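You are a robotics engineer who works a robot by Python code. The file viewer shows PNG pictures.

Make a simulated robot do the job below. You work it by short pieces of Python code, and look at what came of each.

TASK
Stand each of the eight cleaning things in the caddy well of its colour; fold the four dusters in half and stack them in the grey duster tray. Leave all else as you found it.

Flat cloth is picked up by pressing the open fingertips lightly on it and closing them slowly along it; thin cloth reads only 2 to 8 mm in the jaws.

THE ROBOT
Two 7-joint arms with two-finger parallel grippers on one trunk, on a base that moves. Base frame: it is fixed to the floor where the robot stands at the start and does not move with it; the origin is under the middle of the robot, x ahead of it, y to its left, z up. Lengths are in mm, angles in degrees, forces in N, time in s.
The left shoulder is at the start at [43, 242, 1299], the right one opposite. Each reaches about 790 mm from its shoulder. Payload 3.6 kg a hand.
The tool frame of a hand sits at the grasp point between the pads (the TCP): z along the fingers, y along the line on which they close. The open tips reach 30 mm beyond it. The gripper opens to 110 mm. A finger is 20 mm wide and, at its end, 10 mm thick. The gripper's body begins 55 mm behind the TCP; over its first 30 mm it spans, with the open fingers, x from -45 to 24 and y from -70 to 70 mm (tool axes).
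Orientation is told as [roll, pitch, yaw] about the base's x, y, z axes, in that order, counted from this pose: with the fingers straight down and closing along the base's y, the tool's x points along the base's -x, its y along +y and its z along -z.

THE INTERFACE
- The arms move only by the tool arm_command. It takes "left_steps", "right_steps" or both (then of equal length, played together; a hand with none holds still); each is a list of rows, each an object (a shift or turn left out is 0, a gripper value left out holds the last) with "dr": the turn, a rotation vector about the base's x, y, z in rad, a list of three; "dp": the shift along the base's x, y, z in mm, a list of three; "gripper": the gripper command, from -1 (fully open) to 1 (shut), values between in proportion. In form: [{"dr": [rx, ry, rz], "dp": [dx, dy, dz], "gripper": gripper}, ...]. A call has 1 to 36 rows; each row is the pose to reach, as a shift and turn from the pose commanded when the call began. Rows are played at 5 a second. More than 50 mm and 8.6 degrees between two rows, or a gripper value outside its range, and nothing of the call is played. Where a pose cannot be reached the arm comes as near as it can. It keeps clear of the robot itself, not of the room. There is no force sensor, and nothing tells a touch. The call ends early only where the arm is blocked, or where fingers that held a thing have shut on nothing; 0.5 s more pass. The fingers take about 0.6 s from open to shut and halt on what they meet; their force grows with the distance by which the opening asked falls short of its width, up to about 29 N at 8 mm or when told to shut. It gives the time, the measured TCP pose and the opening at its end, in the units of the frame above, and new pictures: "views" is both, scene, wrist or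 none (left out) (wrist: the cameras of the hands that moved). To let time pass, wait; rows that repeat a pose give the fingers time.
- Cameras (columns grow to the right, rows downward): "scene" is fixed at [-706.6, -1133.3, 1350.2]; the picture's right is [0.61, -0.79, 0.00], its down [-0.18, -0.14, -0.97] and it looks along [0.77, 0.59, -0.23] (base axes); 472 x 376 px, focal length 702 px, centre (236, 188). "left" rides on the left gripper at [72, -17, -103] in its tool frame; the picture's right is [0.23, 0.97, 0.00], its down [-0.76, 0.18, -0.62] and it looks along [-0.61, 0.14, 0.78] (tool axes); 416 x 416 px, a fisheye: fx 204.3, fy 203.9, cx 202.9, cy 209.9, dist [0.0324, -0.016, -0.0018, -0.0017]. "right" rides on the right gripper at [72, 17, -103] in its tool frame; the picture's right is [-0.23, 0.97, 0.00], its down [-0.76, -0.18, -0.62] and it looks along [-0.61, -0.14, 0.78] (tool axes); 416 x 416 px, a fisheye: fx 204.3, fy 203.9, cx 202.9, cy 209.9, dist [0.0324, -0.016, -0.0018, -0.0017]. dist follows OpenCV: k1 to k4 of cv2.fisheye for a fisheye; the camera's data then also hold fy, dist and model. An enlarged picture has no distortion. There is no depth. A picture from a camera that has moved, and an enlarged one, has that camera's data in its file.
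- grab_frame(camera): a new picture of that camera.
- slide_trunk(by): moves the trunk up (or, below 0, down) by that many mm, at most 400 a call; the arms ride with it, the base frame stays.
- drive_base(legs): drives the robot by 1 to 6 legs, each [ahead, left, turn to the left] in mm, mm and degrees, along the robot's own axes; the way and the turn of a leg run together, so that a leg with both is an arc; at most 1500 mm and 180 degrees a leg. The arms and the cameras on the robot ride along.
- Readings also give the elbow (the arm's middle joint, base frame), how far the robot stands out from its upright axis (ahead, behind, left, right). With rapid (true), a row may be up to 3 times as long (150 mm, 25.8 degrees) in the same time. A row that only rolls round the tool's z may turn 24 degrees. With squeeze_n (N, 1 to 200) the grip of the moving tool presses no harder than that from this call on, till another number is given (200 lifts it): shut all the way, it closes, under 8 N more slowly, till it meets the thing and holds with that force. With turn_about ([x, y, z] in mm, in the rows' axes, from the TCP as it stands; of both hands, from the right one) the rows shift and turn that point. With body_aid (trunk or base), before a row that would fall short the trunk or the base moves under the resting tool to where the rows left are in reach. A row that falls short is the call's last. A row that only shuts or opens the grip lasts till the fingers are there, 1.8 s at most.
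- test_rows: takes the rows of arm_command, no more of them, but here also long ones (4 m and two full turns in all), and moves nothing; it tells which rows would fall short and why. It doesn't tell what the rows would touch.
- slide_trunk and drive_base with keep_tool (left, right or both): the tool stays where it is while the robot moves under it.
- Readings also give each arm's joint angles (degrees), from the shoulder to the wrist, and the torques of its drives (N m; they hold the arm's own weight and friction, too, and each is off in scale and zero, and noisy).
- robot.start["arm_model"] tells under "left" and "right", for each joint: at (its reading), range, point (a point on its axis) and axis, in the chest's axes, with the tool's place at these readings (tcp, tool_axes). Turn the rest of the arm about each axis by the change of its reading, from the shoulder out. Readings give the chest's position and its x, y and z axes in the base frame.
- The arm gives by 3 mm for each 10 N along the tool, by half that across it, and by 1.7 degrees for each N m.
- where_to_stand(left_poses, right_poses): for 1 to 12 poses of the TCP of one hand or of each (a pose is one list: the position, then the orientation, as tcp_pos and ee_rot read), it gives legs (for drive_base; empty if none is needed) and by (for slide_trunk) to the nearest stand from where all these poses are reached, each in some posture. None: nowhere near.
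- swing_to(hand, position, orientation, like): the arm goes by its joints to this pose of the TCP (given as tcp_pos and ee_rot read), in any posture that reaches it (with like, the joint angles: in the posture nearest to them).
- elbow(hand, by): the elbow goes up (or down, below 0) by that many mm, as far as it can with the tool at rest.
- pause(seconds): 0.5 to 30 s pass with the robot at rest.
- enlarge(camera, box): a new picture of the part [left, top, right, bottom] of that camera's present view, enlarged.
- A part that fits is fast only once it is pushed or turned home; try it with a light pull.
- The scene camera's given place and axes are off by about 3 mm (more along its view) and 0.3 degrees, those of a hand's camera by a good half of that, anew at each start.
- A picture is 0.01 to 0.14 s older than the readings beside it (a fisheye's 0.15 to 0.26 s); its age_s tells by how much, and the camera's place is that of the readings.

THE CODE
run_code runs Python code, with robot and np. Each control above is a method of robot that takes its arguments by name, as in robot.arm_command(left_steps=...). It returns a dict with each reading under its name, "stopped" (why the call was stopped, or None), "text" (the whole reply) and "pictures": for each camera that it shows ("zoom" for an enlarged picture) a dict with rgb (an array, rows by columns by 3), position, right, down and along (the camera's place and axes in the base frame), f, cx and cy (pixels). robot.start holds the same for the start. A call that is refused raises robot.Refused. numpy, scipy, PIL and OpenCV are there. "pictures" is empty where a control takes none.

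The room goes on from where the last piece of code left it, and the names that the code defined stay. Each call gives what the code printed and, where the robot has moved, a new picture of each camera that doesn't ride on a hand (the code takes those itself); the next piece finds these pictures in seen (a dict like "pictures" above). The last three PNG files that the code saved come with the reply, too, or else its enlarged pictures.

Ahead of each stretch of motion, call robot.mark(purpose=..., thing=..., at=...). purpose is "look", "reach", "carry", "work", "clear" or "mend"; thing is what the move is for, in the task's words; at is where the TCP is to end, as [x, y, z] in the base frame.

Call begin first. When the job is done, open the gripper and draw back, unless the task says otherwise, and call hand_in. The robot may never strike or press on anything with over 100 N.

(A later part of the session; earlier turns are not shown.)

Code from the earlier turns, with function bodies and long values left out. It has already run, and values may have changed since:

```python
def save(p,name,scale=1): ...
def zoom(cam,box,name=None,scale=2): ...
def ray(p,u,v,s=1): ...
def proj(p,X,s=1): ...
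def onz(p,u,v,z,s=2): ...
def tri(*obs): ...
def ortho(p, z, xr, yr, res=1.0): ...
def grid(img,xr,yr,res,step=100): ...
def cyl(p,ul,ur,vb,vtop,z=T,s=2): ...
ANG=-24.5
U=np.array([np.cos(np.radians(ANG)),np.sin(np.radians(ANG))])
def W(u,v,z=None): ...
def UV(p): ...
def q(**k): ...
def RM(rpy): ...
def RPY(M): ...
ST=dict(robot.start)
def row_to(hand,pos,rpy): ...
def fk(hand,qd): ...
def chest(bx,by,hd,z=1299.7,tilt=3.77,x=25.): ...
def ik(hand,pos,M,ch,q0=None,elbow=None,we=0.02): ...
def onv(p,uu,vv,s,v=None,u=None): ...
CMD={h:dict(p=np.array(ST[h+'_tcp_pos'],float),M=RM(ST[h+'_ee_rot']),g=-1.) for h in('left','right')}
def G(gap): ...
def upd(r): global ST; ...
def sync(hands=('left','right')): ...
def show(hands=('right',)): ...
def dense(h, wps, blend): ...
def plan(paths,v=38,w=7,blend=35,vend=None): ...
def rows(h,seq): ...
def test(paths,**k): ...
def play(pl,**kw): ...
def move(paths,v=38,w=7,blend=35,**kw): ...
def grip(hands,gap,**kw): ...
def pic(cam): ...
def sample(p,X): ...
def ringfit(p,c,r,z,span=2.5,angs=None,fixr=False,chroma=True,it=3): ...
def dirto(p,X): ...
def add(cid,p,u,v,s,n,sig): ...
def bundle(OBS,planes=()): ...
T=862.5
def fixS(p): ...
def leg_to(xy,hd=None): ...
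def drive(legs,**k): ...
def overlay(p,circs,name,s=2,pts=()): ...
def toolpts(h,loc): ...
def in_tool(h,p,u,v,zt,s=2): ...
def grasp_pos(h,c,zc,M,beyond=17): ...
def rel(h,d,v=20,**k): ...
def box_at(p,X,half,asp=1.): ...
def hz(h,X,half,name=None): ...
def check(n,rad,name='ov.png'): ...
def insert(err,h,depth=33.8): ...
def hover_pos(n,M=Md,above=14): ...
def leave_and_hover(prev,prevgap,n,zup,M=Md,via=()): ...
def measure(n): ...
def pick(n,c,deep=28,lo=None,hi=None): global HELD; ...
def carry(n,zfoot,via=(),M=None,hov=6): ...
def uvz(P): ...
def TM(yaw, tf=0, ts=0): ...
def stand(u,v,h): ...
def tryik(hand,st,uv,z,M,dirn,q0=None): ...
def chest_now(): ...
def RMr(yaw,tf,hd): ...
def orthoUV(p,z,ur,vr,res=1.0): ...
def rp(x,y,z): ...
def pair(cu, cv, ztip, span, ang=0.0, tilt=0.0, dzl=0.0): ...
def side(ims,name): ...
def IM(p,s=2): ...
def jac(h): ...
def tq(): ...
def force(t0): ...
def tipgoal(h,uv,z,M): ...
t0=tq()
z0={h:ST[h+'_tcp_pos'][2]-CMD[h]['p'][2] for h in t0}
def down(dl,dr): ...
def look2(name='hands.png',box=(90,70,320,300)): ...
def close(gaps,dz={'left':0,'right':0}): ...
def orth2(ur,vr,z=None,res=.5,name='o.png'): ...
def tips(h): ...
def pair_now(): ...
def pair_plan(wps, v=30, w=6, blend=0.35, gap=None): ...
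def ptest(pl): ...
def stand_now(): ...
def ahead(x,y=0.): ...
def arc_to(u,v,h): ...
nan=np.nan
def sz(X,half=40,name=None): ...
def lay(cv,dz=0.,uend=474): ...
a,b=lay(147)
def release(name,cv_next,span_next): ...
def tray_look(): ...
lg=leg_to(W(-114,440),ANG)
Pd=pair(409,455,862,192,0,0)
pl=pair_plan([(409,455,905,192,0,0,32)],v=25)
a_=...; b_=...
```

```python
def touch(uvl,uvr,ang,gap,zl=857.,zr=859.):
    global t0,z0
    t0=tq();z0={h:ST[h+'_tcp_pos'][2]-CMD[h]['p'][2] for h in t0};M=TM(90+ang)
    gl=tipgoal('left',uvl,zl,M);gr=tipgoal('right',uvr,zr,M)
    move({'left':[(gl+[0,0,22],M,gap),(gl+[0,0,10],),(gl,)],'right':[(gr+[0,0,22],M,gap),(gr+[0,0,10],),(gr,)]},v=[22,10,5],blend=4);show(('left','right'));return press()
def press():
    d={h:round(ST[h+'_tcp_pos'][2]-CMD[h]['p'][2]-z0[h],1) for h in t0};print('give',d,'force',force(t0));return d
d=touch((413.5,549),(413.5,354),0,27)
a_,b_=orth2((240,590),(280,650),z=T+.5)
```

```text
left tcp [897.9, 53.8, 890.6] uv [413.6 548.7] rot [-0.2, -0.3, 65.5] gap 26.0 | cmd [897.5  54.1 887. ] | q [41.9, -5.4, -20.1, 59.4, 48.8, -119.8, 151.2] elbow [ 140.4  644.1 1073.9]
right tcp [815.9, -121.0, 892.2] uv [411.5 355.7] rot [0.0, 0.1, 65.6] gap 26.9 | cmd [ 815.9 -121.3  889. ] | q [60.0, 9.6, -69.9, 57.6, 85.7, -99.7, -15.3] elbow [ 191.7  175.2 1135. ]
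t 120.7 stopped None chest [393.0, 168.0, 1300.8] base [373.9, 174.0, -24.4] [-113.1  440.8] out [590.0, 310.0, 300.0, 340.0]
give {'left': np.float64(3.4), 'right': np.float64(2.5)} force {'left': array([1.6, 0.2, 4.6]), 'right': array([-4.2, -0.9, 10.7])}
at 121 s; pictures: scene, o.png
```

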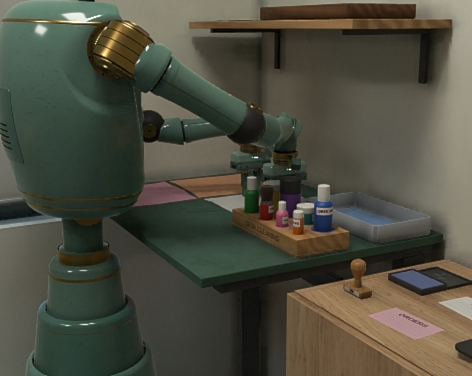

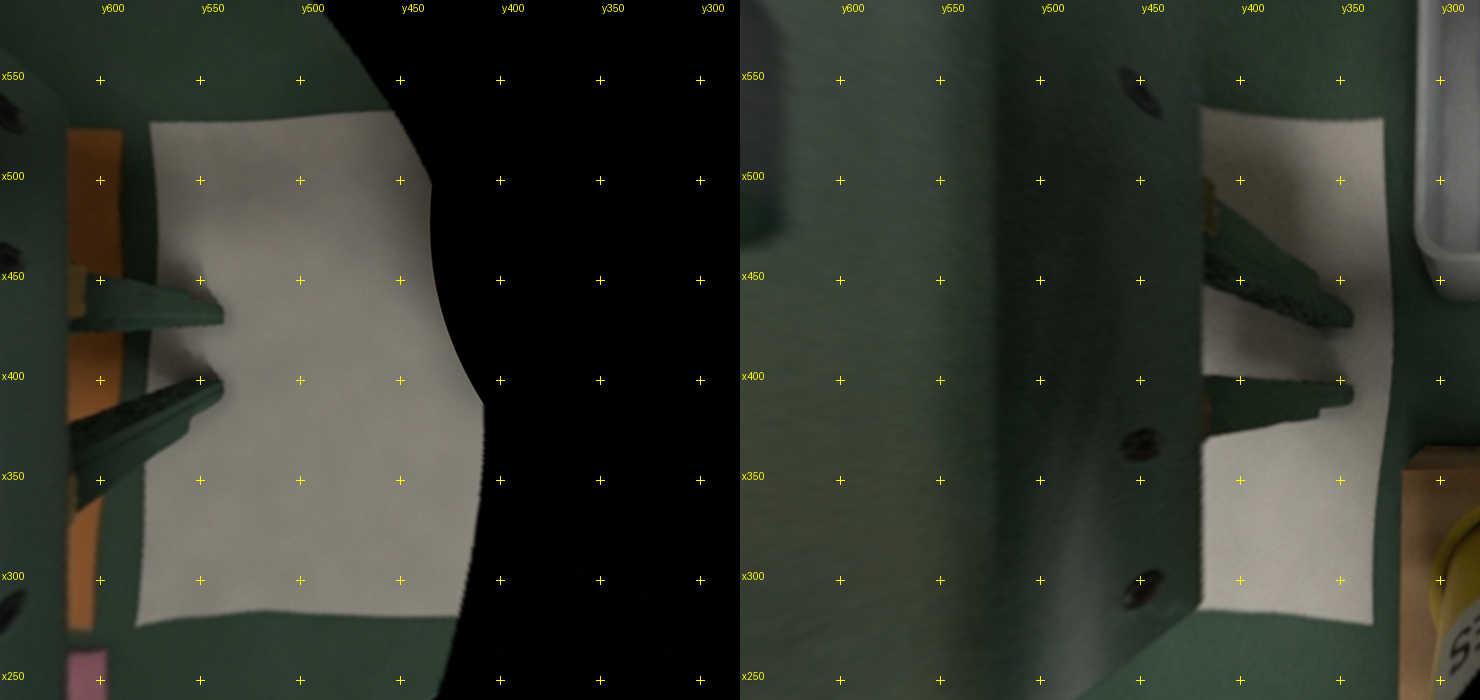

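```python
robot.mark(purpose='work',thing='pinch the white duster on its middle line',at=CMD['right']['p'].tolist())
close([23.5,20,16.5,13,0,0],{'left':0.3,'right':0.3});show(('left','right'));press()
a_,b_=orth2((240,590),(280,650),z=T+.5)
a=hz('left',W(413,550,875),55);b=hz('right',W(413,350,875),55);side([IM(a),IM(b)],'hands.png')
```

```text
left tcp [897.9, 53.6, 890.5] uv [413.7 548.5] rot [-0.2, 0.0, 65.3] gap 0.0 | cmd [897.5  54.1 886.7] | q [42.0, -5.4, -20.1, 59.3, 48.9, -119.6, 150.8] elbow [ 141.2  645.5 1074.1]
right tcp [815.5, -120.3, 892.4] uv [410.8 356.1] rot [-0.1, -0.2, 65.6] gap 7.1 | cmd [ 815.9 -121.3  888.7] | q [59.9, 9.8, -69.8, 57.9, 85.7, -99.5, -15.4] elbow [ 191.5  175.3 1134. ]
t 127.7 stopped None chest [392.6, 168.4, 1300.7] base [373.9, 174.0, -24.4] [-113.1  440.8] out [590.0, 310.0, 300.0, 340.0]
give {'left': np.float64(3.6), 'right': np.float64(3.0)} force {'left': array([-0.7,  0.3,  5.2]), 'right': array([-1.5,  1.9,  7.8])}
at 128 s; pictures: scene, o.png, hands.png
```

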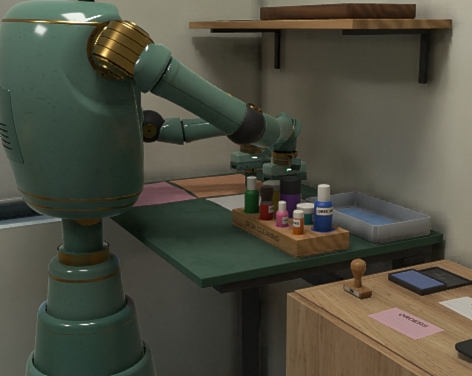

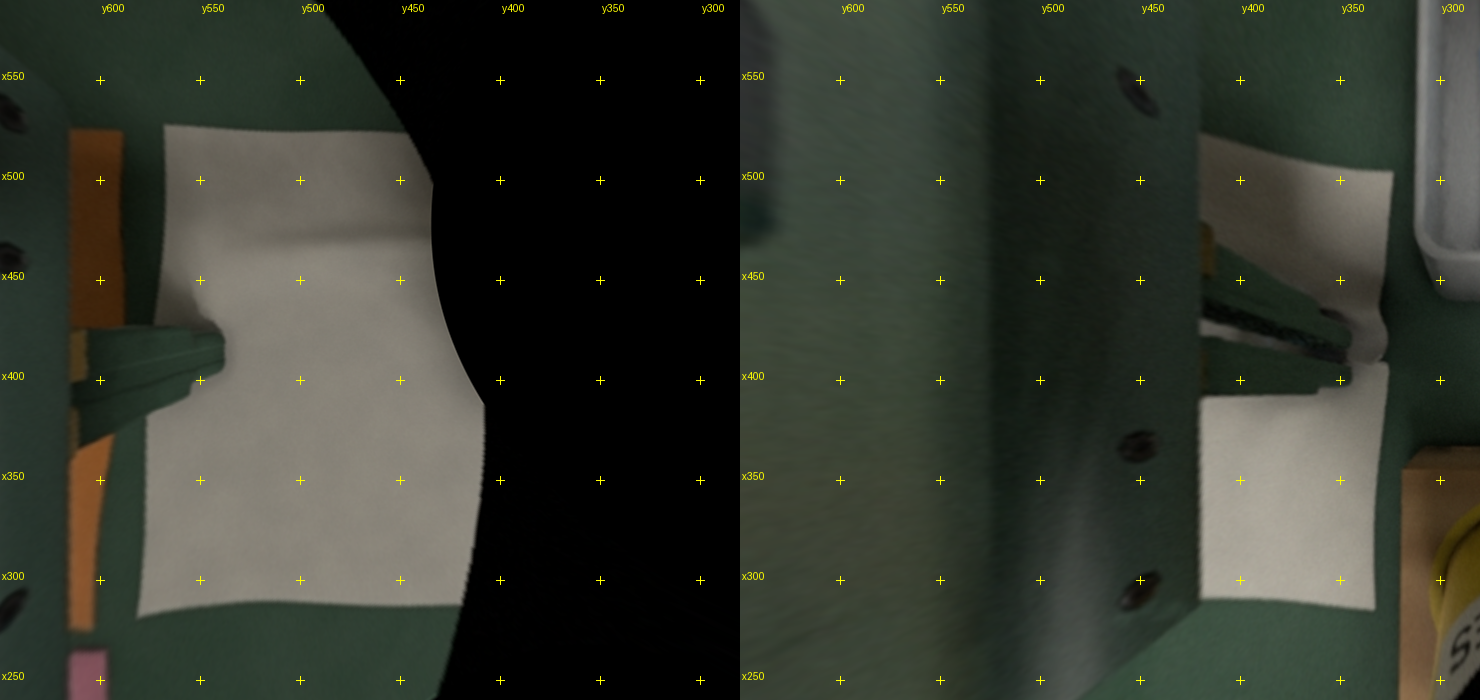

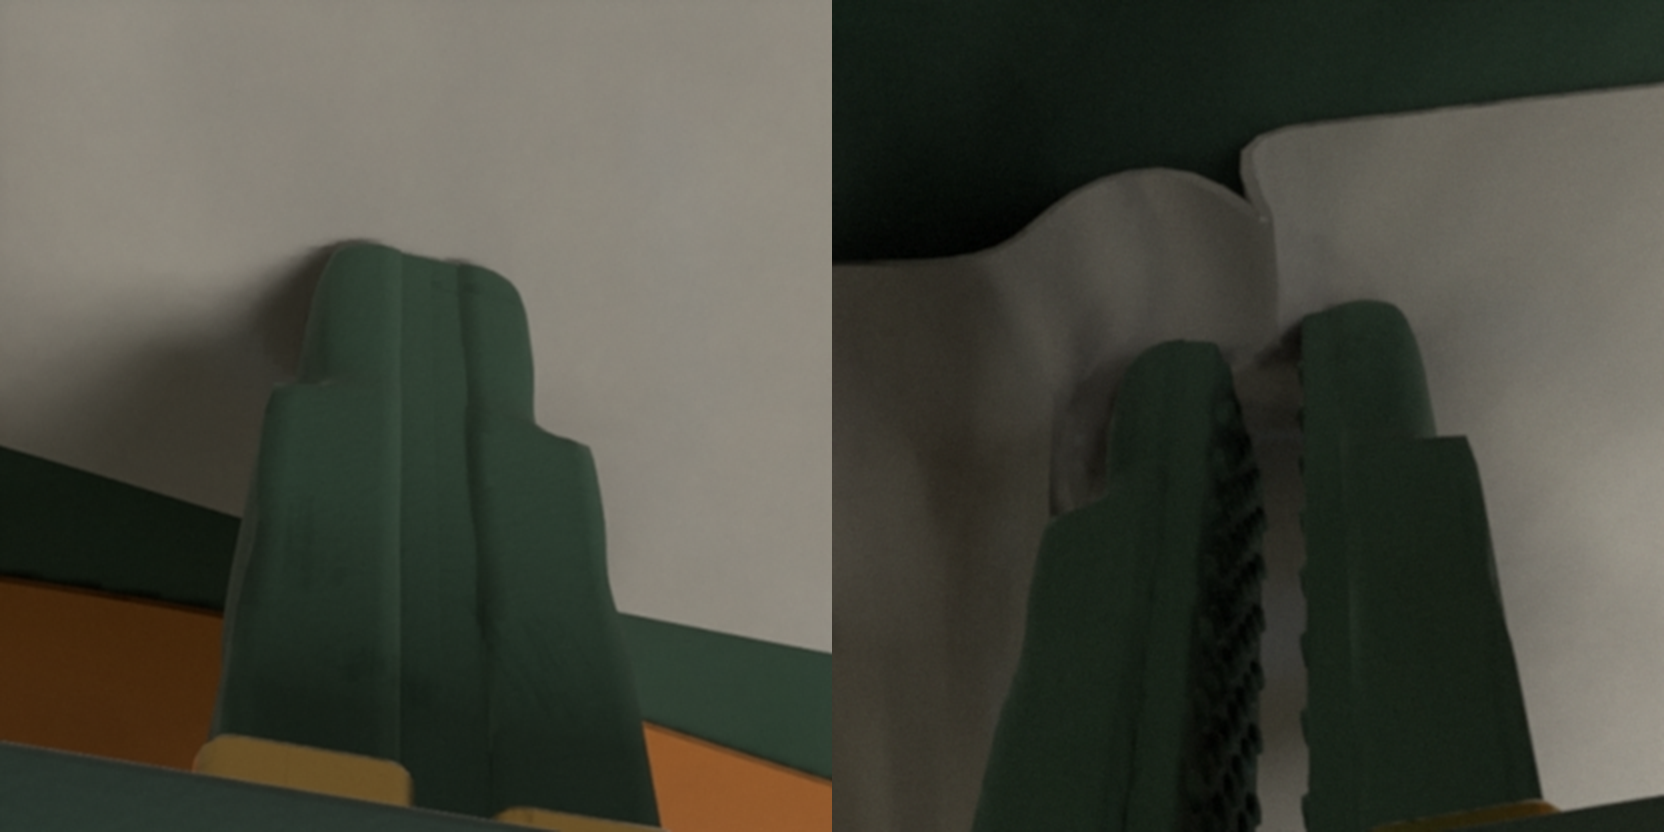

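```python
robot.mark(purpose='mend',thing='spread the white duster flat again for a wider pinch',at=CMD['right']['p'].tolist())
pL=CMD['left']['p'].copy();pR=CMD['right']['p'].copy();ML=CMD['left']['M'];MR=CMD['right']['M']
gs=[14,21,28,35,42,49,56,62];U3=np.append(U,0)
play({'left':[(pL+[0,0,min(1,(i+1)/2)*10]-U3*8*(i+1)/8,ML,G(g if i>0 else 0)) for i,g in enumerate(gs)],'right':[(pR+[0,0,0.5],MR,G(g)) for g in gs]});show(('left','right'));press()
a_,b_=orth2((240,590),(280,650),z=T+.5)
look2()
```

```text
left tcp [890.4, 57.2, 897.4] uv [405.4 548.7] rot [-0.2, 0.1, 65.4] gap 62.4 | cmd [890.2  57.4 896.7] | q [40.0, -5.0, -20.1, 64.1, 51.2, -123.9, 153.8] elbow [ 133.4  647.6 1067. ]
right tcp [817.3, -121.1, 892.3] uv [412.8 356.1] rot [0.0, -0.1, 65.6] gap 61.3 | cmd [ 815.9 -121.3  889.2] | q [60.0, 9.6, -69.7, 57.4, 85.6, -99.5, -15.6] elbow [ 192.1  176.6 1135.1]
t 129.4 stopped None chest [393.5, 168.0, 1300.7] base [373.9, 174.0, -24.4] [-113.1  440.8] out [580.0, 310.0, 300.0, 340.0]
give {'left': np.float64(0.5), 'right': np.float64(2.4)} force {'left': array([-0.4, -0.3, -0. ]), 'right': array([ 1.9, -1.6,  8.1])}
at 129 s; pictures: scene, o.png, hands.png
```

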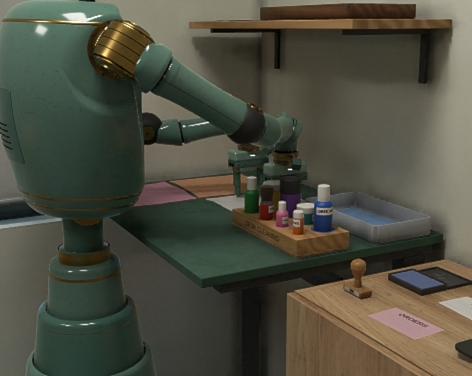

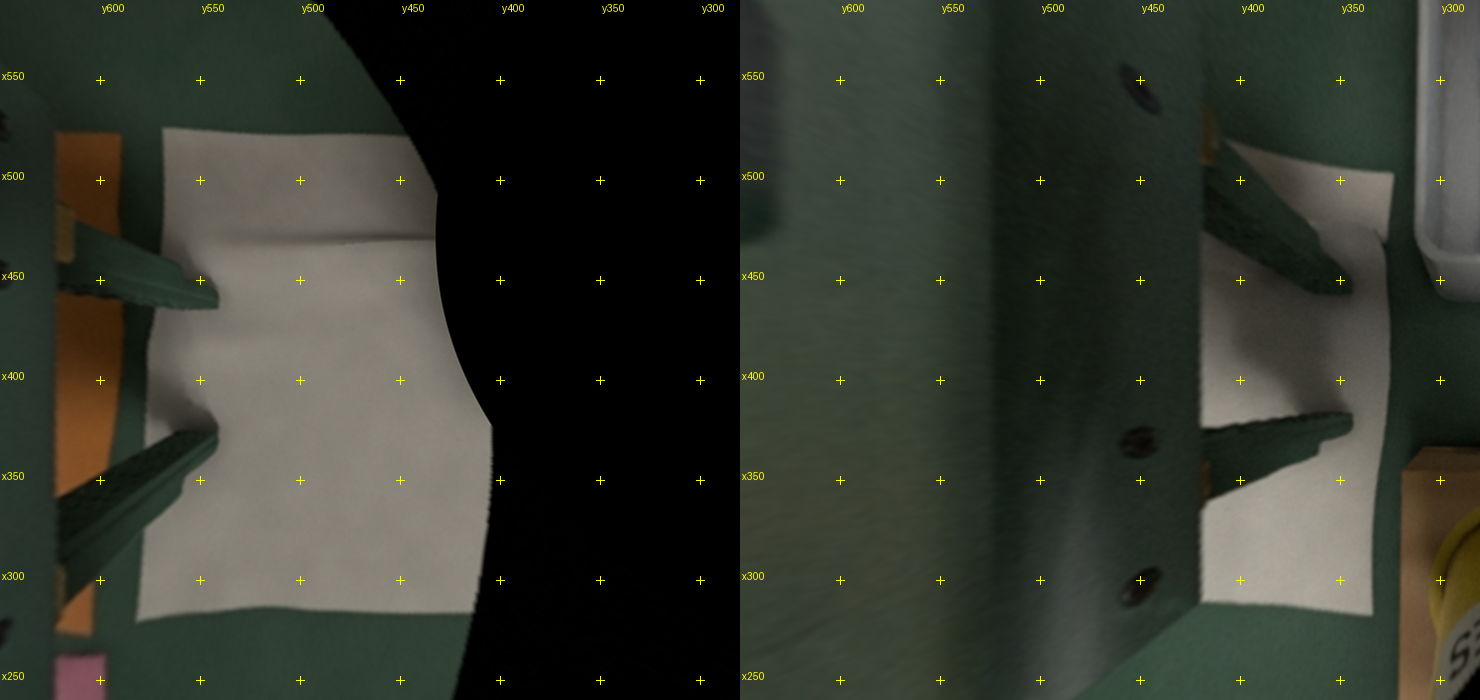

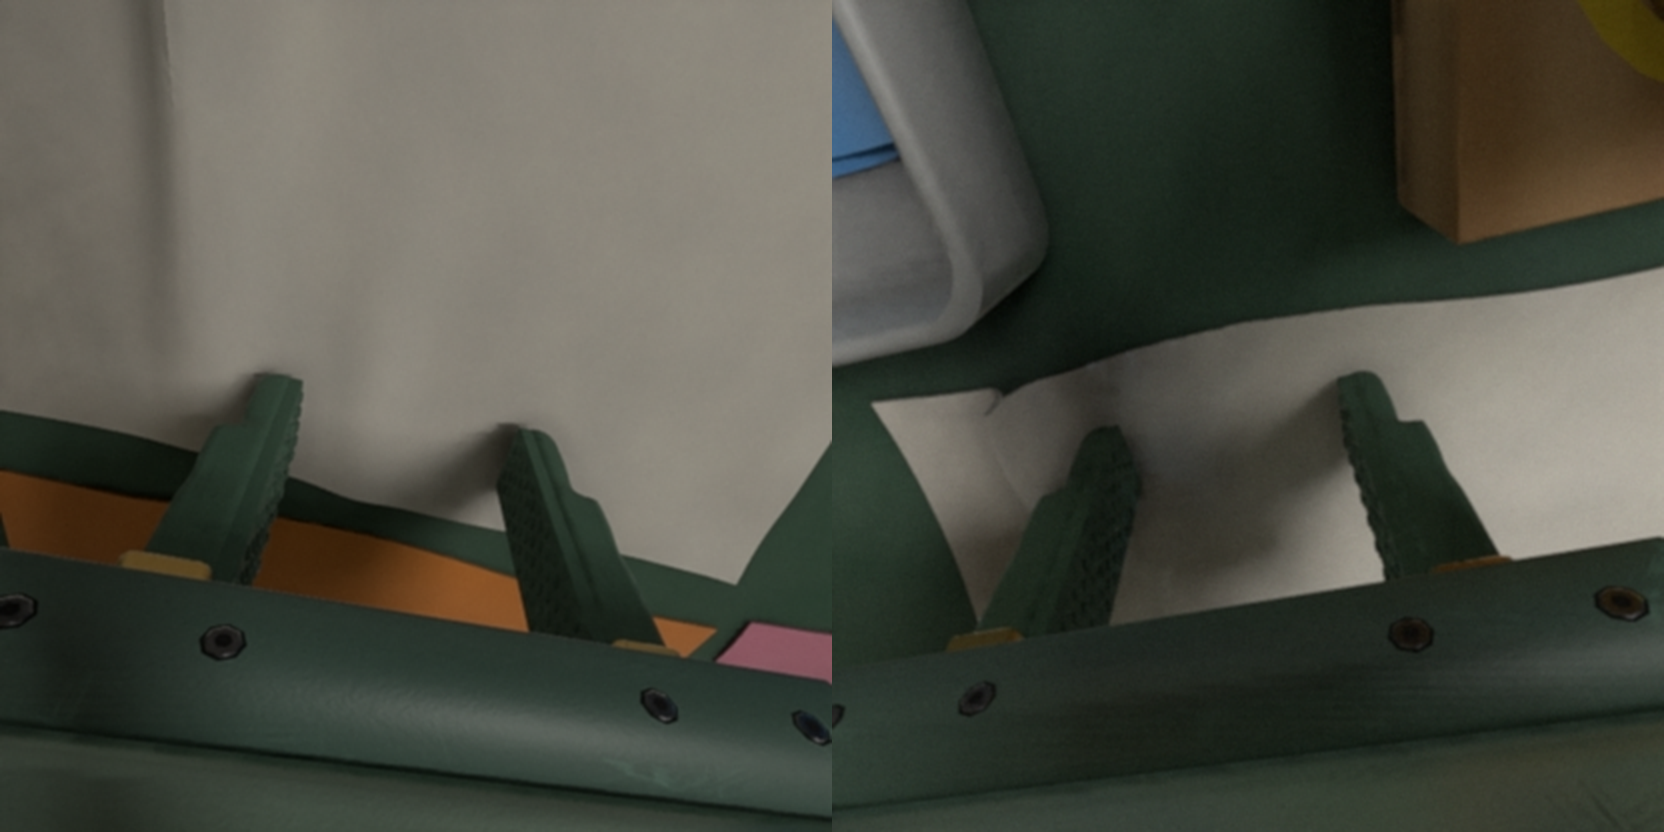

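```python
M=TM(90);gl=tipgoal('left',(407.5,548),856.7,M);gr=tipgoal('right',(409.5,355),858.9,M);g60=G(60)
pL=CMD['left']['p'].copy();pR=CMD['right']['p'].copy()
robot.mark(purpose='mend',thing='pinch the white duster anew on its middle line',at=gr.tolist())
play({'left':[(gl+[0,0,z],M,g60) for z in(10,10,8,4,0)],'right':[(pR+[0,0,8],M,g60),(gr+[0,0,9],M,g60),(gr+[0,0,8],M,g60),(gr+[0,0,4],M,g60),(gr,M,g60)]});show(('left','right'));press()
close([56,51,46,41,36,31]);show(('left','right'));press()
a_,b_=orth2((240,590),(280,650),z=T+.5)
look2()
```

```text
left tcp [891.1, 55.0, 890.7] uv [406.9 547. ] rot [-0.2, 0.0, 65.3] gap 59.0 | cmd [891.2  55.4 886.7] | q [40.6, -4.9, -20.9, 61.8, 50.2, -121.1, 152.4] elbow [ 135.4  647.7 1068.9]
right tcp [811.4, -118.9, 892.4] uv [406.5 355.7] rot [0.0, -0.1, 65.5] gap 58.4 | cmd [ 811.4 -118.6  888.9] | q [59.4, 10.4, -69.9, 59.6, 85.7, -100.1, -14.1] elbow [ 190.1  171.3 1133.2]
t 130.7 stopped None chest [392.7, 168.1, 1301.0] base [373.9, 174.0, -24.4] [-113.1  440.8] out [580.0, 310.0, 300.0, 350.0]
give {'left': np.float64(3.8), 'right': np.float64(2.8)} force {'left': array([ 1.7, -0.9,  6.2]), 'right': array([ 1.3, -1.3,  5.7])}
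left tcp [890.7, 54.7, 890.6] uv [406.7 546.6] rot [-0.1, -0.2, 65.3] gap 31.1 | cmd [891.2  55.4 886.7] | q [40.7, -5.1, -21.0, 61.5, 50.1, -121.3, 152.6] elbow [ 135.8  646.6 1068.9]
right tcp [811.2, -118.3, 892.2] uv [406.1 356.2] rot [0.1, -0.1, 65.5] gap 31.3 | cmd [ 811.4 -118.6  888.9] | q [59.4, 10.4, -69.9, 59.6, 85.8, -100.3, -13.9] elbow [ 190.1  171.3 1133.2]
t 132.5 stopped None chest [392.5, 168.2, 1300.8] base [373.9, 174.0, -24.4] [-113.1  440.8] out [580.0, 310.0, 300.0, 350.0]
give {'left': np.float64(3.7), 'right': np.float64(2.6)} force {'left': array([-1.2,  1.3,  6.3]), 'right': array([-0.9, -0.9,  7.7])}
at 133 s; pictures: scene, o.png, hands.png
```

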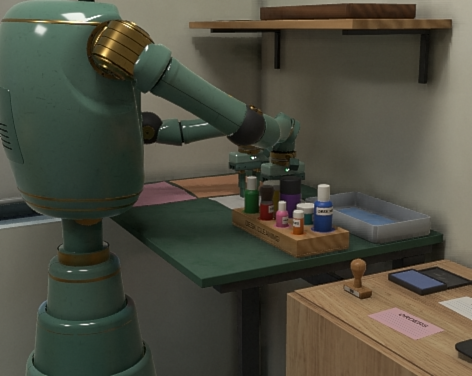

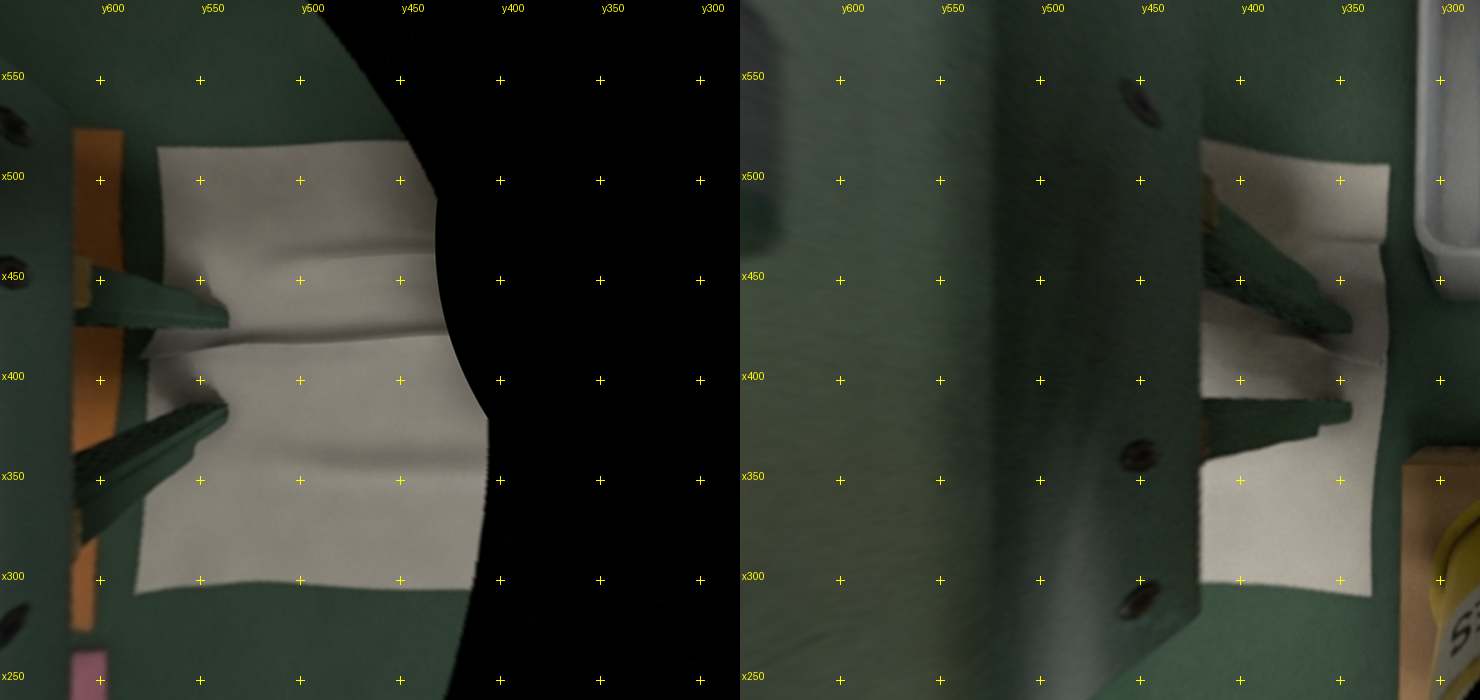

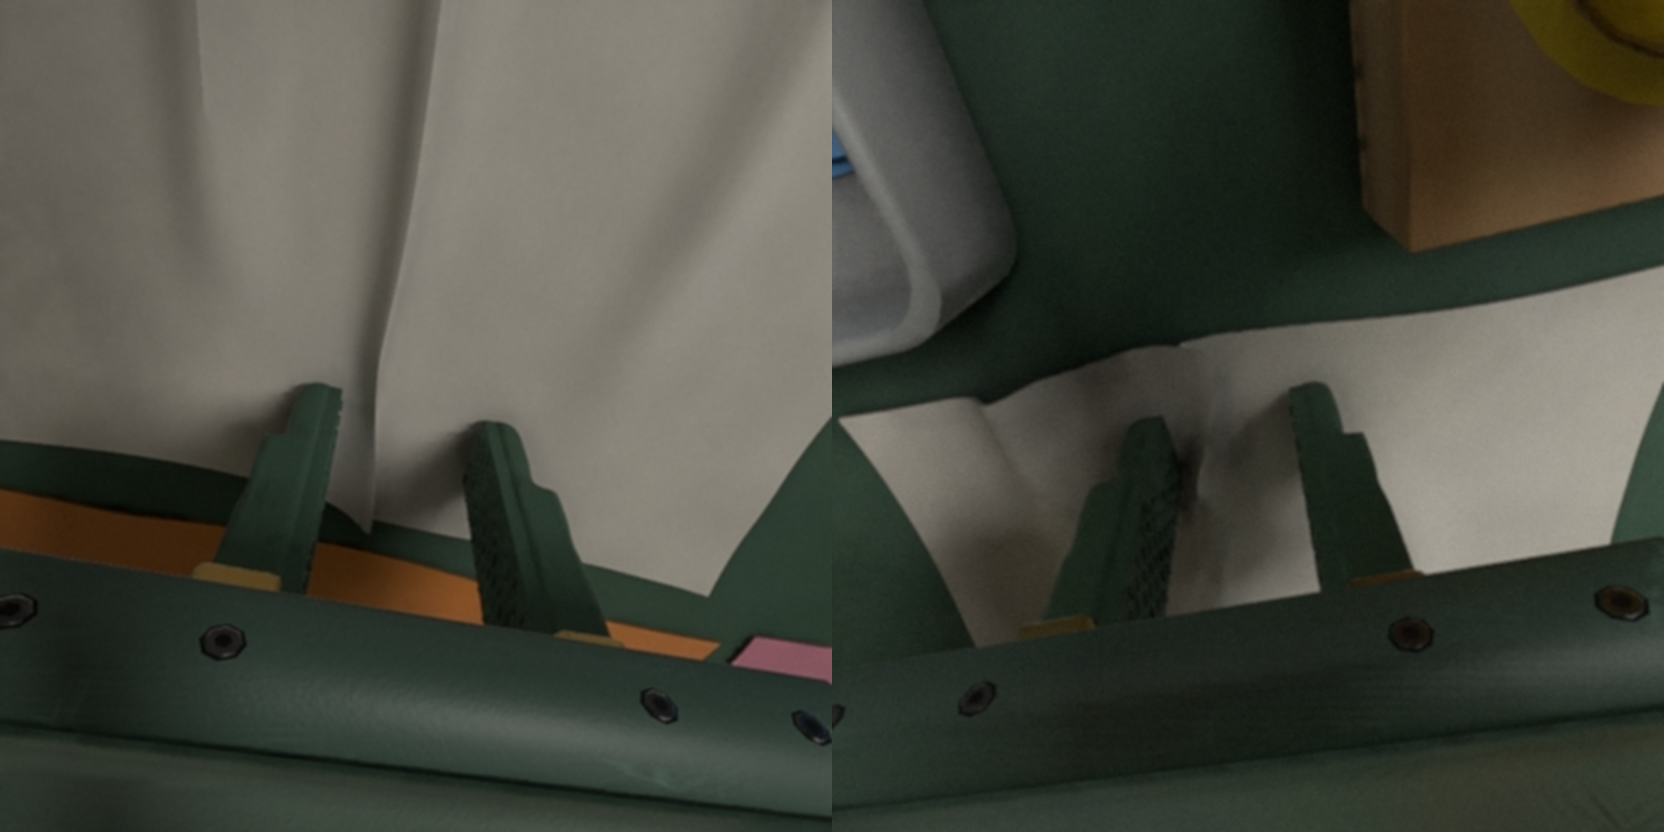

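```python
close([26,21,16,12,0,0]);show(('left','right'));press()
a_,b_=orth2((240,590),(280,650),z=T+.5)
a=hz('left',W(408,545,875),65);b=hz('right',W(408,350,875),65);side([IM(a),IM(b)],'hands.png')
```

```text
left tcp [890.7, 54.7, 890.6] uv [406.7 546.6] rot [-0.4, 0.0, 65.2] gap 3.6 | cmd [891.2  55.4 886.7] | q [40.4, -5.0, -20.9, 62.2, 50.0, -121.1, 152.4] elbow [ 134.9  647.2 1067.8]
right tcp [811.3, -118.2, 892.3] uv [406.1 356.3] rot [0.1, -0.3, 65.5] gap 3.8 | cmd [ 811.4 -118.6  888.9] | q [59.4, 10.5, -69.8, 59.7, 85.8, -100.1, -14.0] elbow [ 189.1  170.9 1131.9]
t 139.5 stopped None chest [392.6, 168.2, 1300.8] base [373.9, 174.0, -24.4] [-113.1  440.8] out [580.0, 310.0, 300.0, 350.0]
give {'left': np.float64(3.7), 'right': np.float64(2.7)} force {'left': array([ 0.5, -0.7,  5. ]), 'right': array([-3.5,  1. ,  9.3])}
at 140 s; pictures: scene, o.png, hands.png
```

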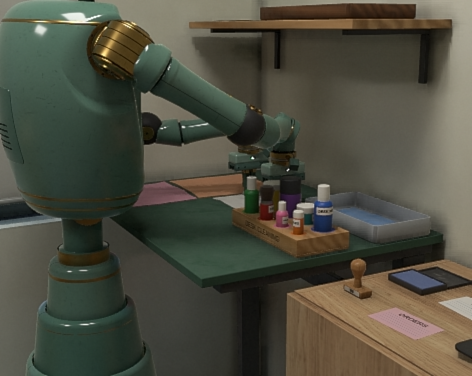

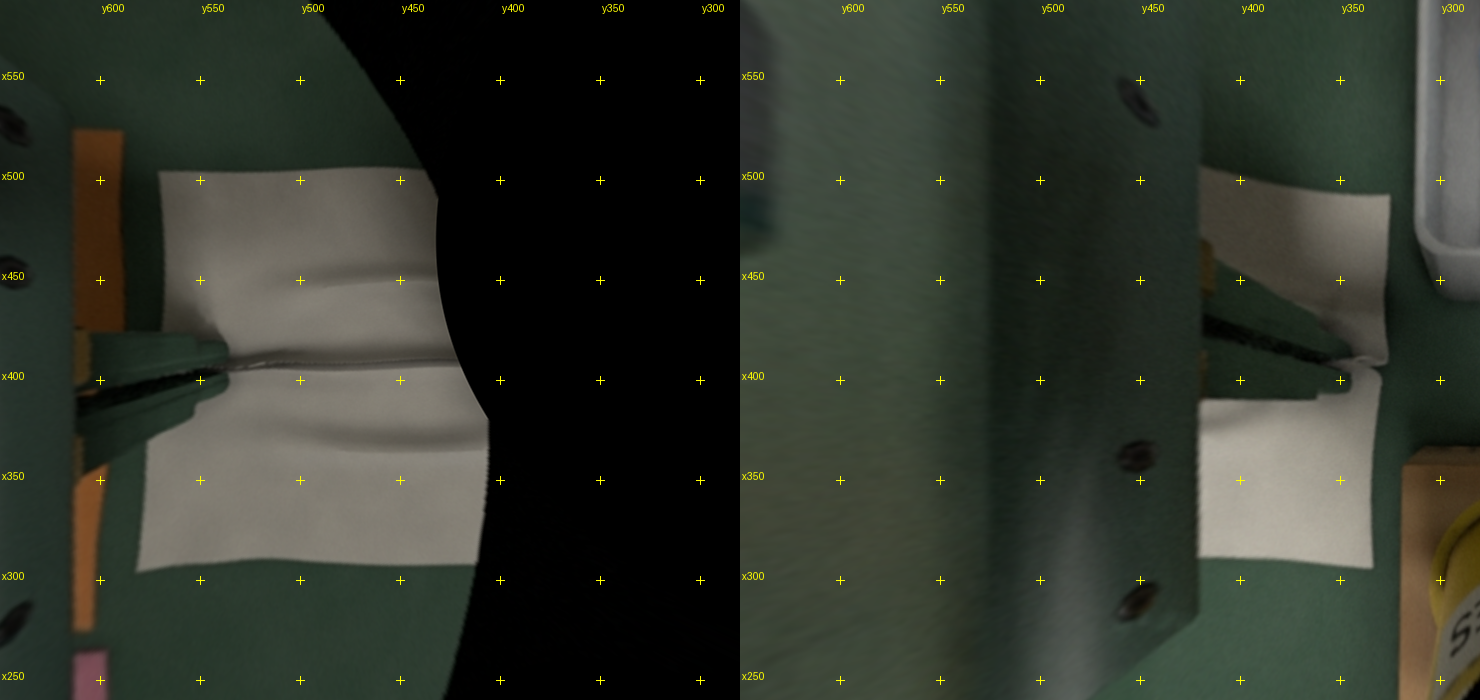

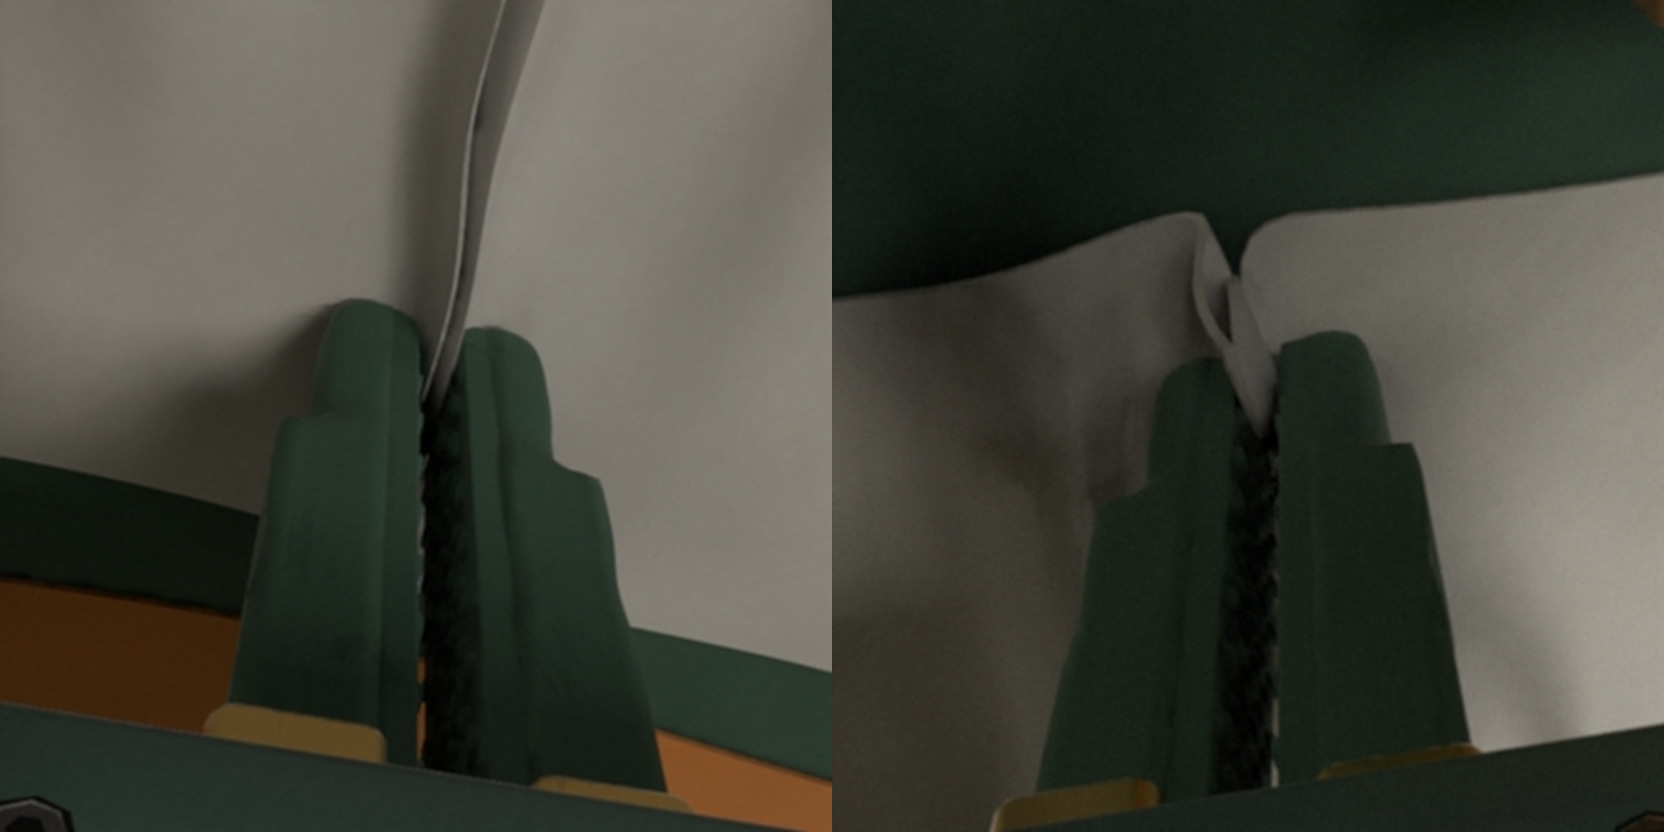

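```python
s0=pair_now();print(s0)
cu,cv,h_=ahead(680)
pl=pair_plan([(s0[0]+4,s0[1],985,nan,nan,10),(cu,cv+8,1040,nan,h_,42)],v=[24,32])
if ptest(pl):
    robot.mark(purpose='work',thing='fold the white duster in half by lifting its middle line',at=pl['right'][-1][0].tolist())
    play(pl);show(('left','right'))
    s=sz(W(cu,cv,990),60,'sc.png');side([IM(pic('left')),IM(pic('right'))],'hands.png')
```

```text
[406.6 451.7 857.8 191.5  -0.1   0. ]
test 12 every row is in reach
left tcp [1017.6, -4.7, 1062.0] uv [546.8 545.1] rot [-41.8, -0.1, 65.6] gap 3.6 | cmd [1017.7   -4.2 1062.3] | q [52.9, 2.3, -32.1, 71.9, 33.2, -92.1, 148.0] elbow [ 179.7  680.8 1114.1]
right tcp [937.9, -178.6, 1061.1] uv [546.4 353.8] rot [-42.0, 0.0, 65.5] gap 3.4 | cmd [ 938.7 -178.5 1062.3] | q [70.3, 14.4, -68.6, 70.4, 53.7, -82.2, -11.7] elbow [ 214.5  149.2 1187. ]
t 142.9 stopped None chest [394.0, 167.5, 1301.0] base [373.9, 174.0, -24.4] [-113.1  440.8] out [690.0, 310.0, 310.0, 370.0]
at 144 s; pictures: scene, sc.png, hands.png
```

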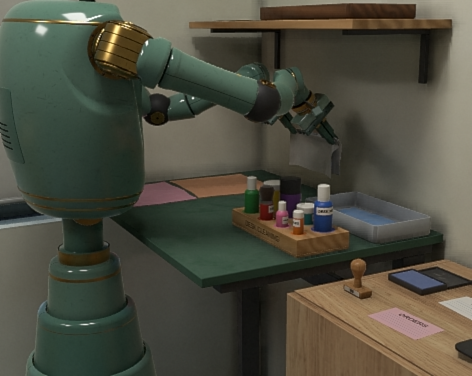

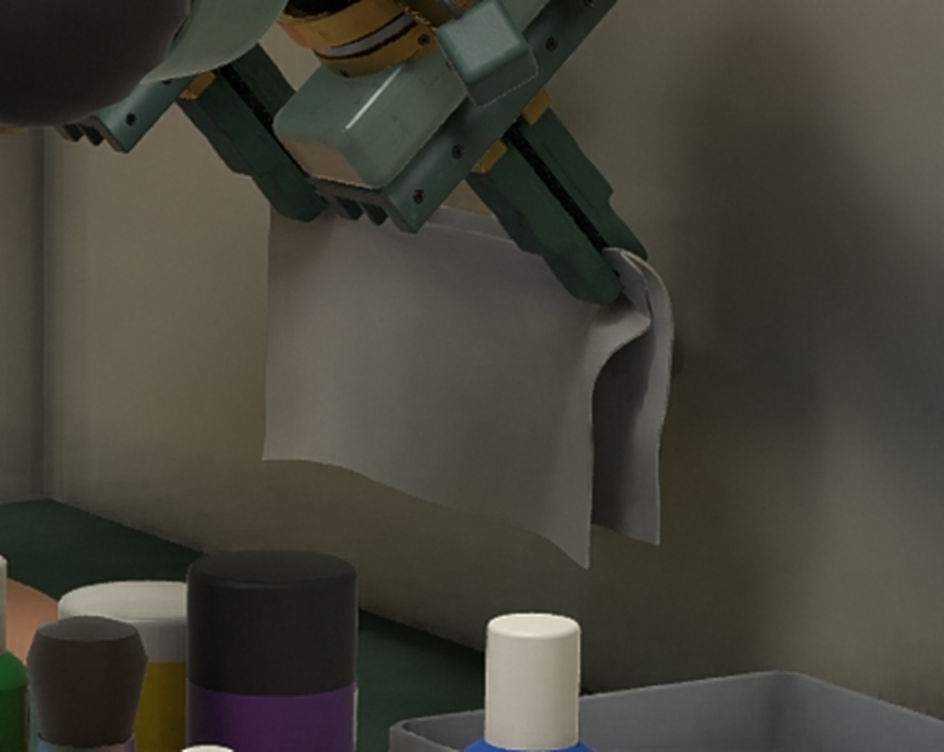

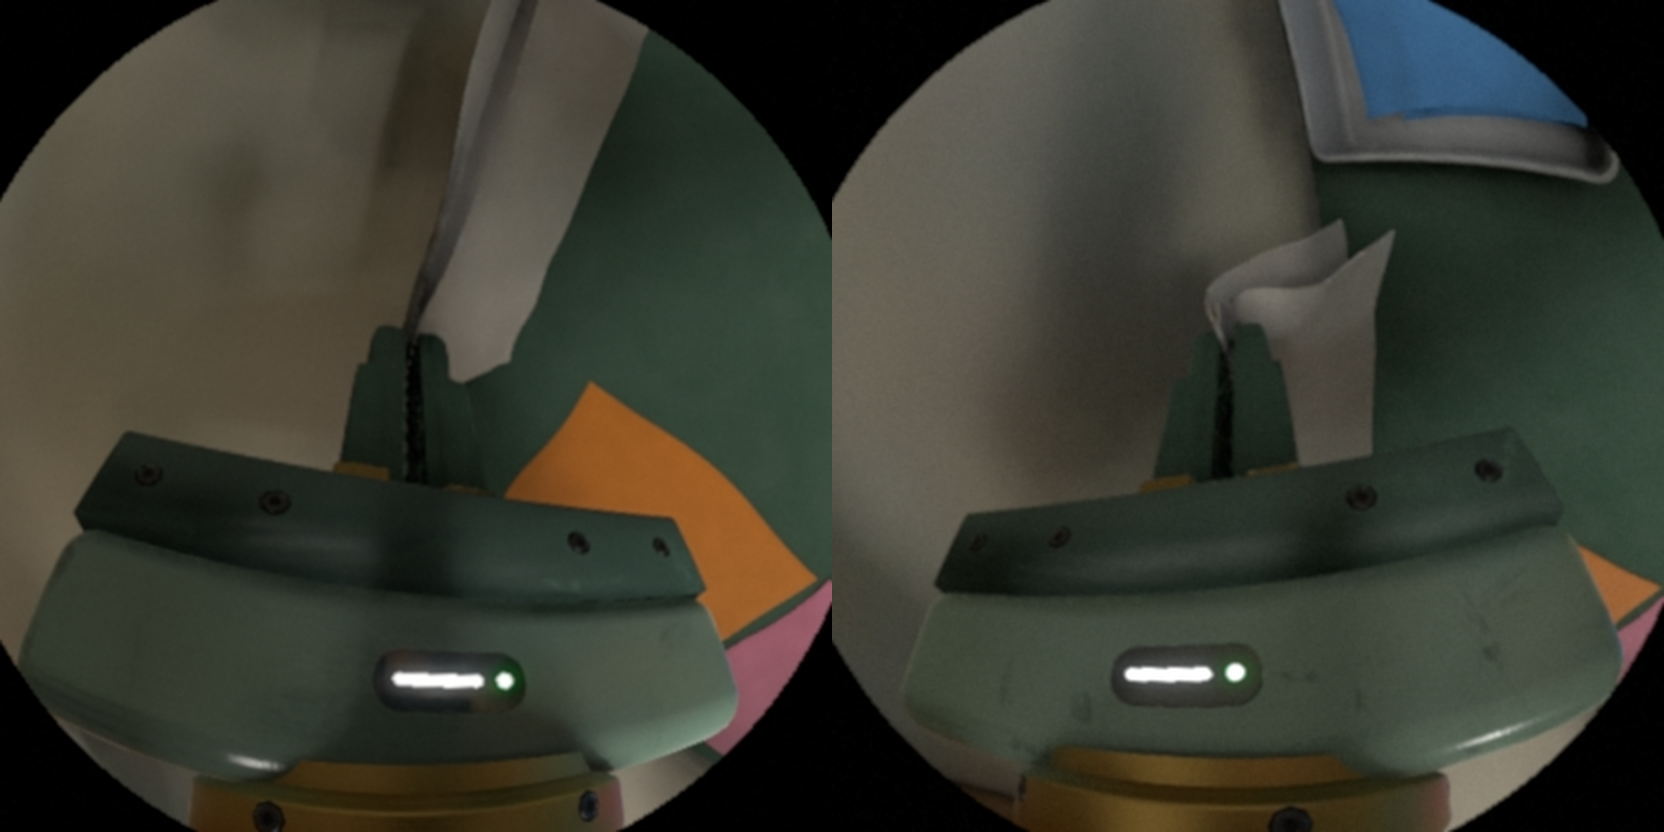

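```python
a_,b_=pic('left'),pic('right');t_=pair_now()
for nm,ob in(('near right',((b_,1393-832,231,2),(s,587,569,2))),('far right',((b_,1341-832,219,2),(s,659,545,2))),('near left',((a_,511,360,2),(s,263,459,2)))):
    X,res=tri(*ob);print(nm,uvz(X)-t_[:3],res)
lg=leg_to(W(-114,146),ANG);print(lg)
robot.mark(purpose='carry',thing='white duster to the grey tray',at=pair(566,152,1040,190,0,42)['right'][0].tolist())
drive([lg]);print(stand_now(),pair_now())
s=sz(W(550,130,960),70,'sc.png');a_,b_=pic('left'),pic('right');side([IM(a_),IM(b_)],'hands.png')
side([grid(orthoUV(p,905,(400,660),(-30,340),.5),(400,660),(-30,340),.5,50) for p in(a_,b_)],'o.png')
```

```text
near right [ -22.8 -115.8  -98.9] [1.3 1.3]
far right [   1.7 -123.   -91.6] [0.8 0.8]
near left [  -4.4  125.6 -103.3] [0.8 0.8]
[-1.4378483637124442, -294.7945789210959, -0.10000000000000142]
[-118.6  152.7   -0.5] [ 563.7  156.9 1039.8  190.7   -0.3   42. ]
at 147 s; pictures: scene, sc.png, hands.png, o.png
```

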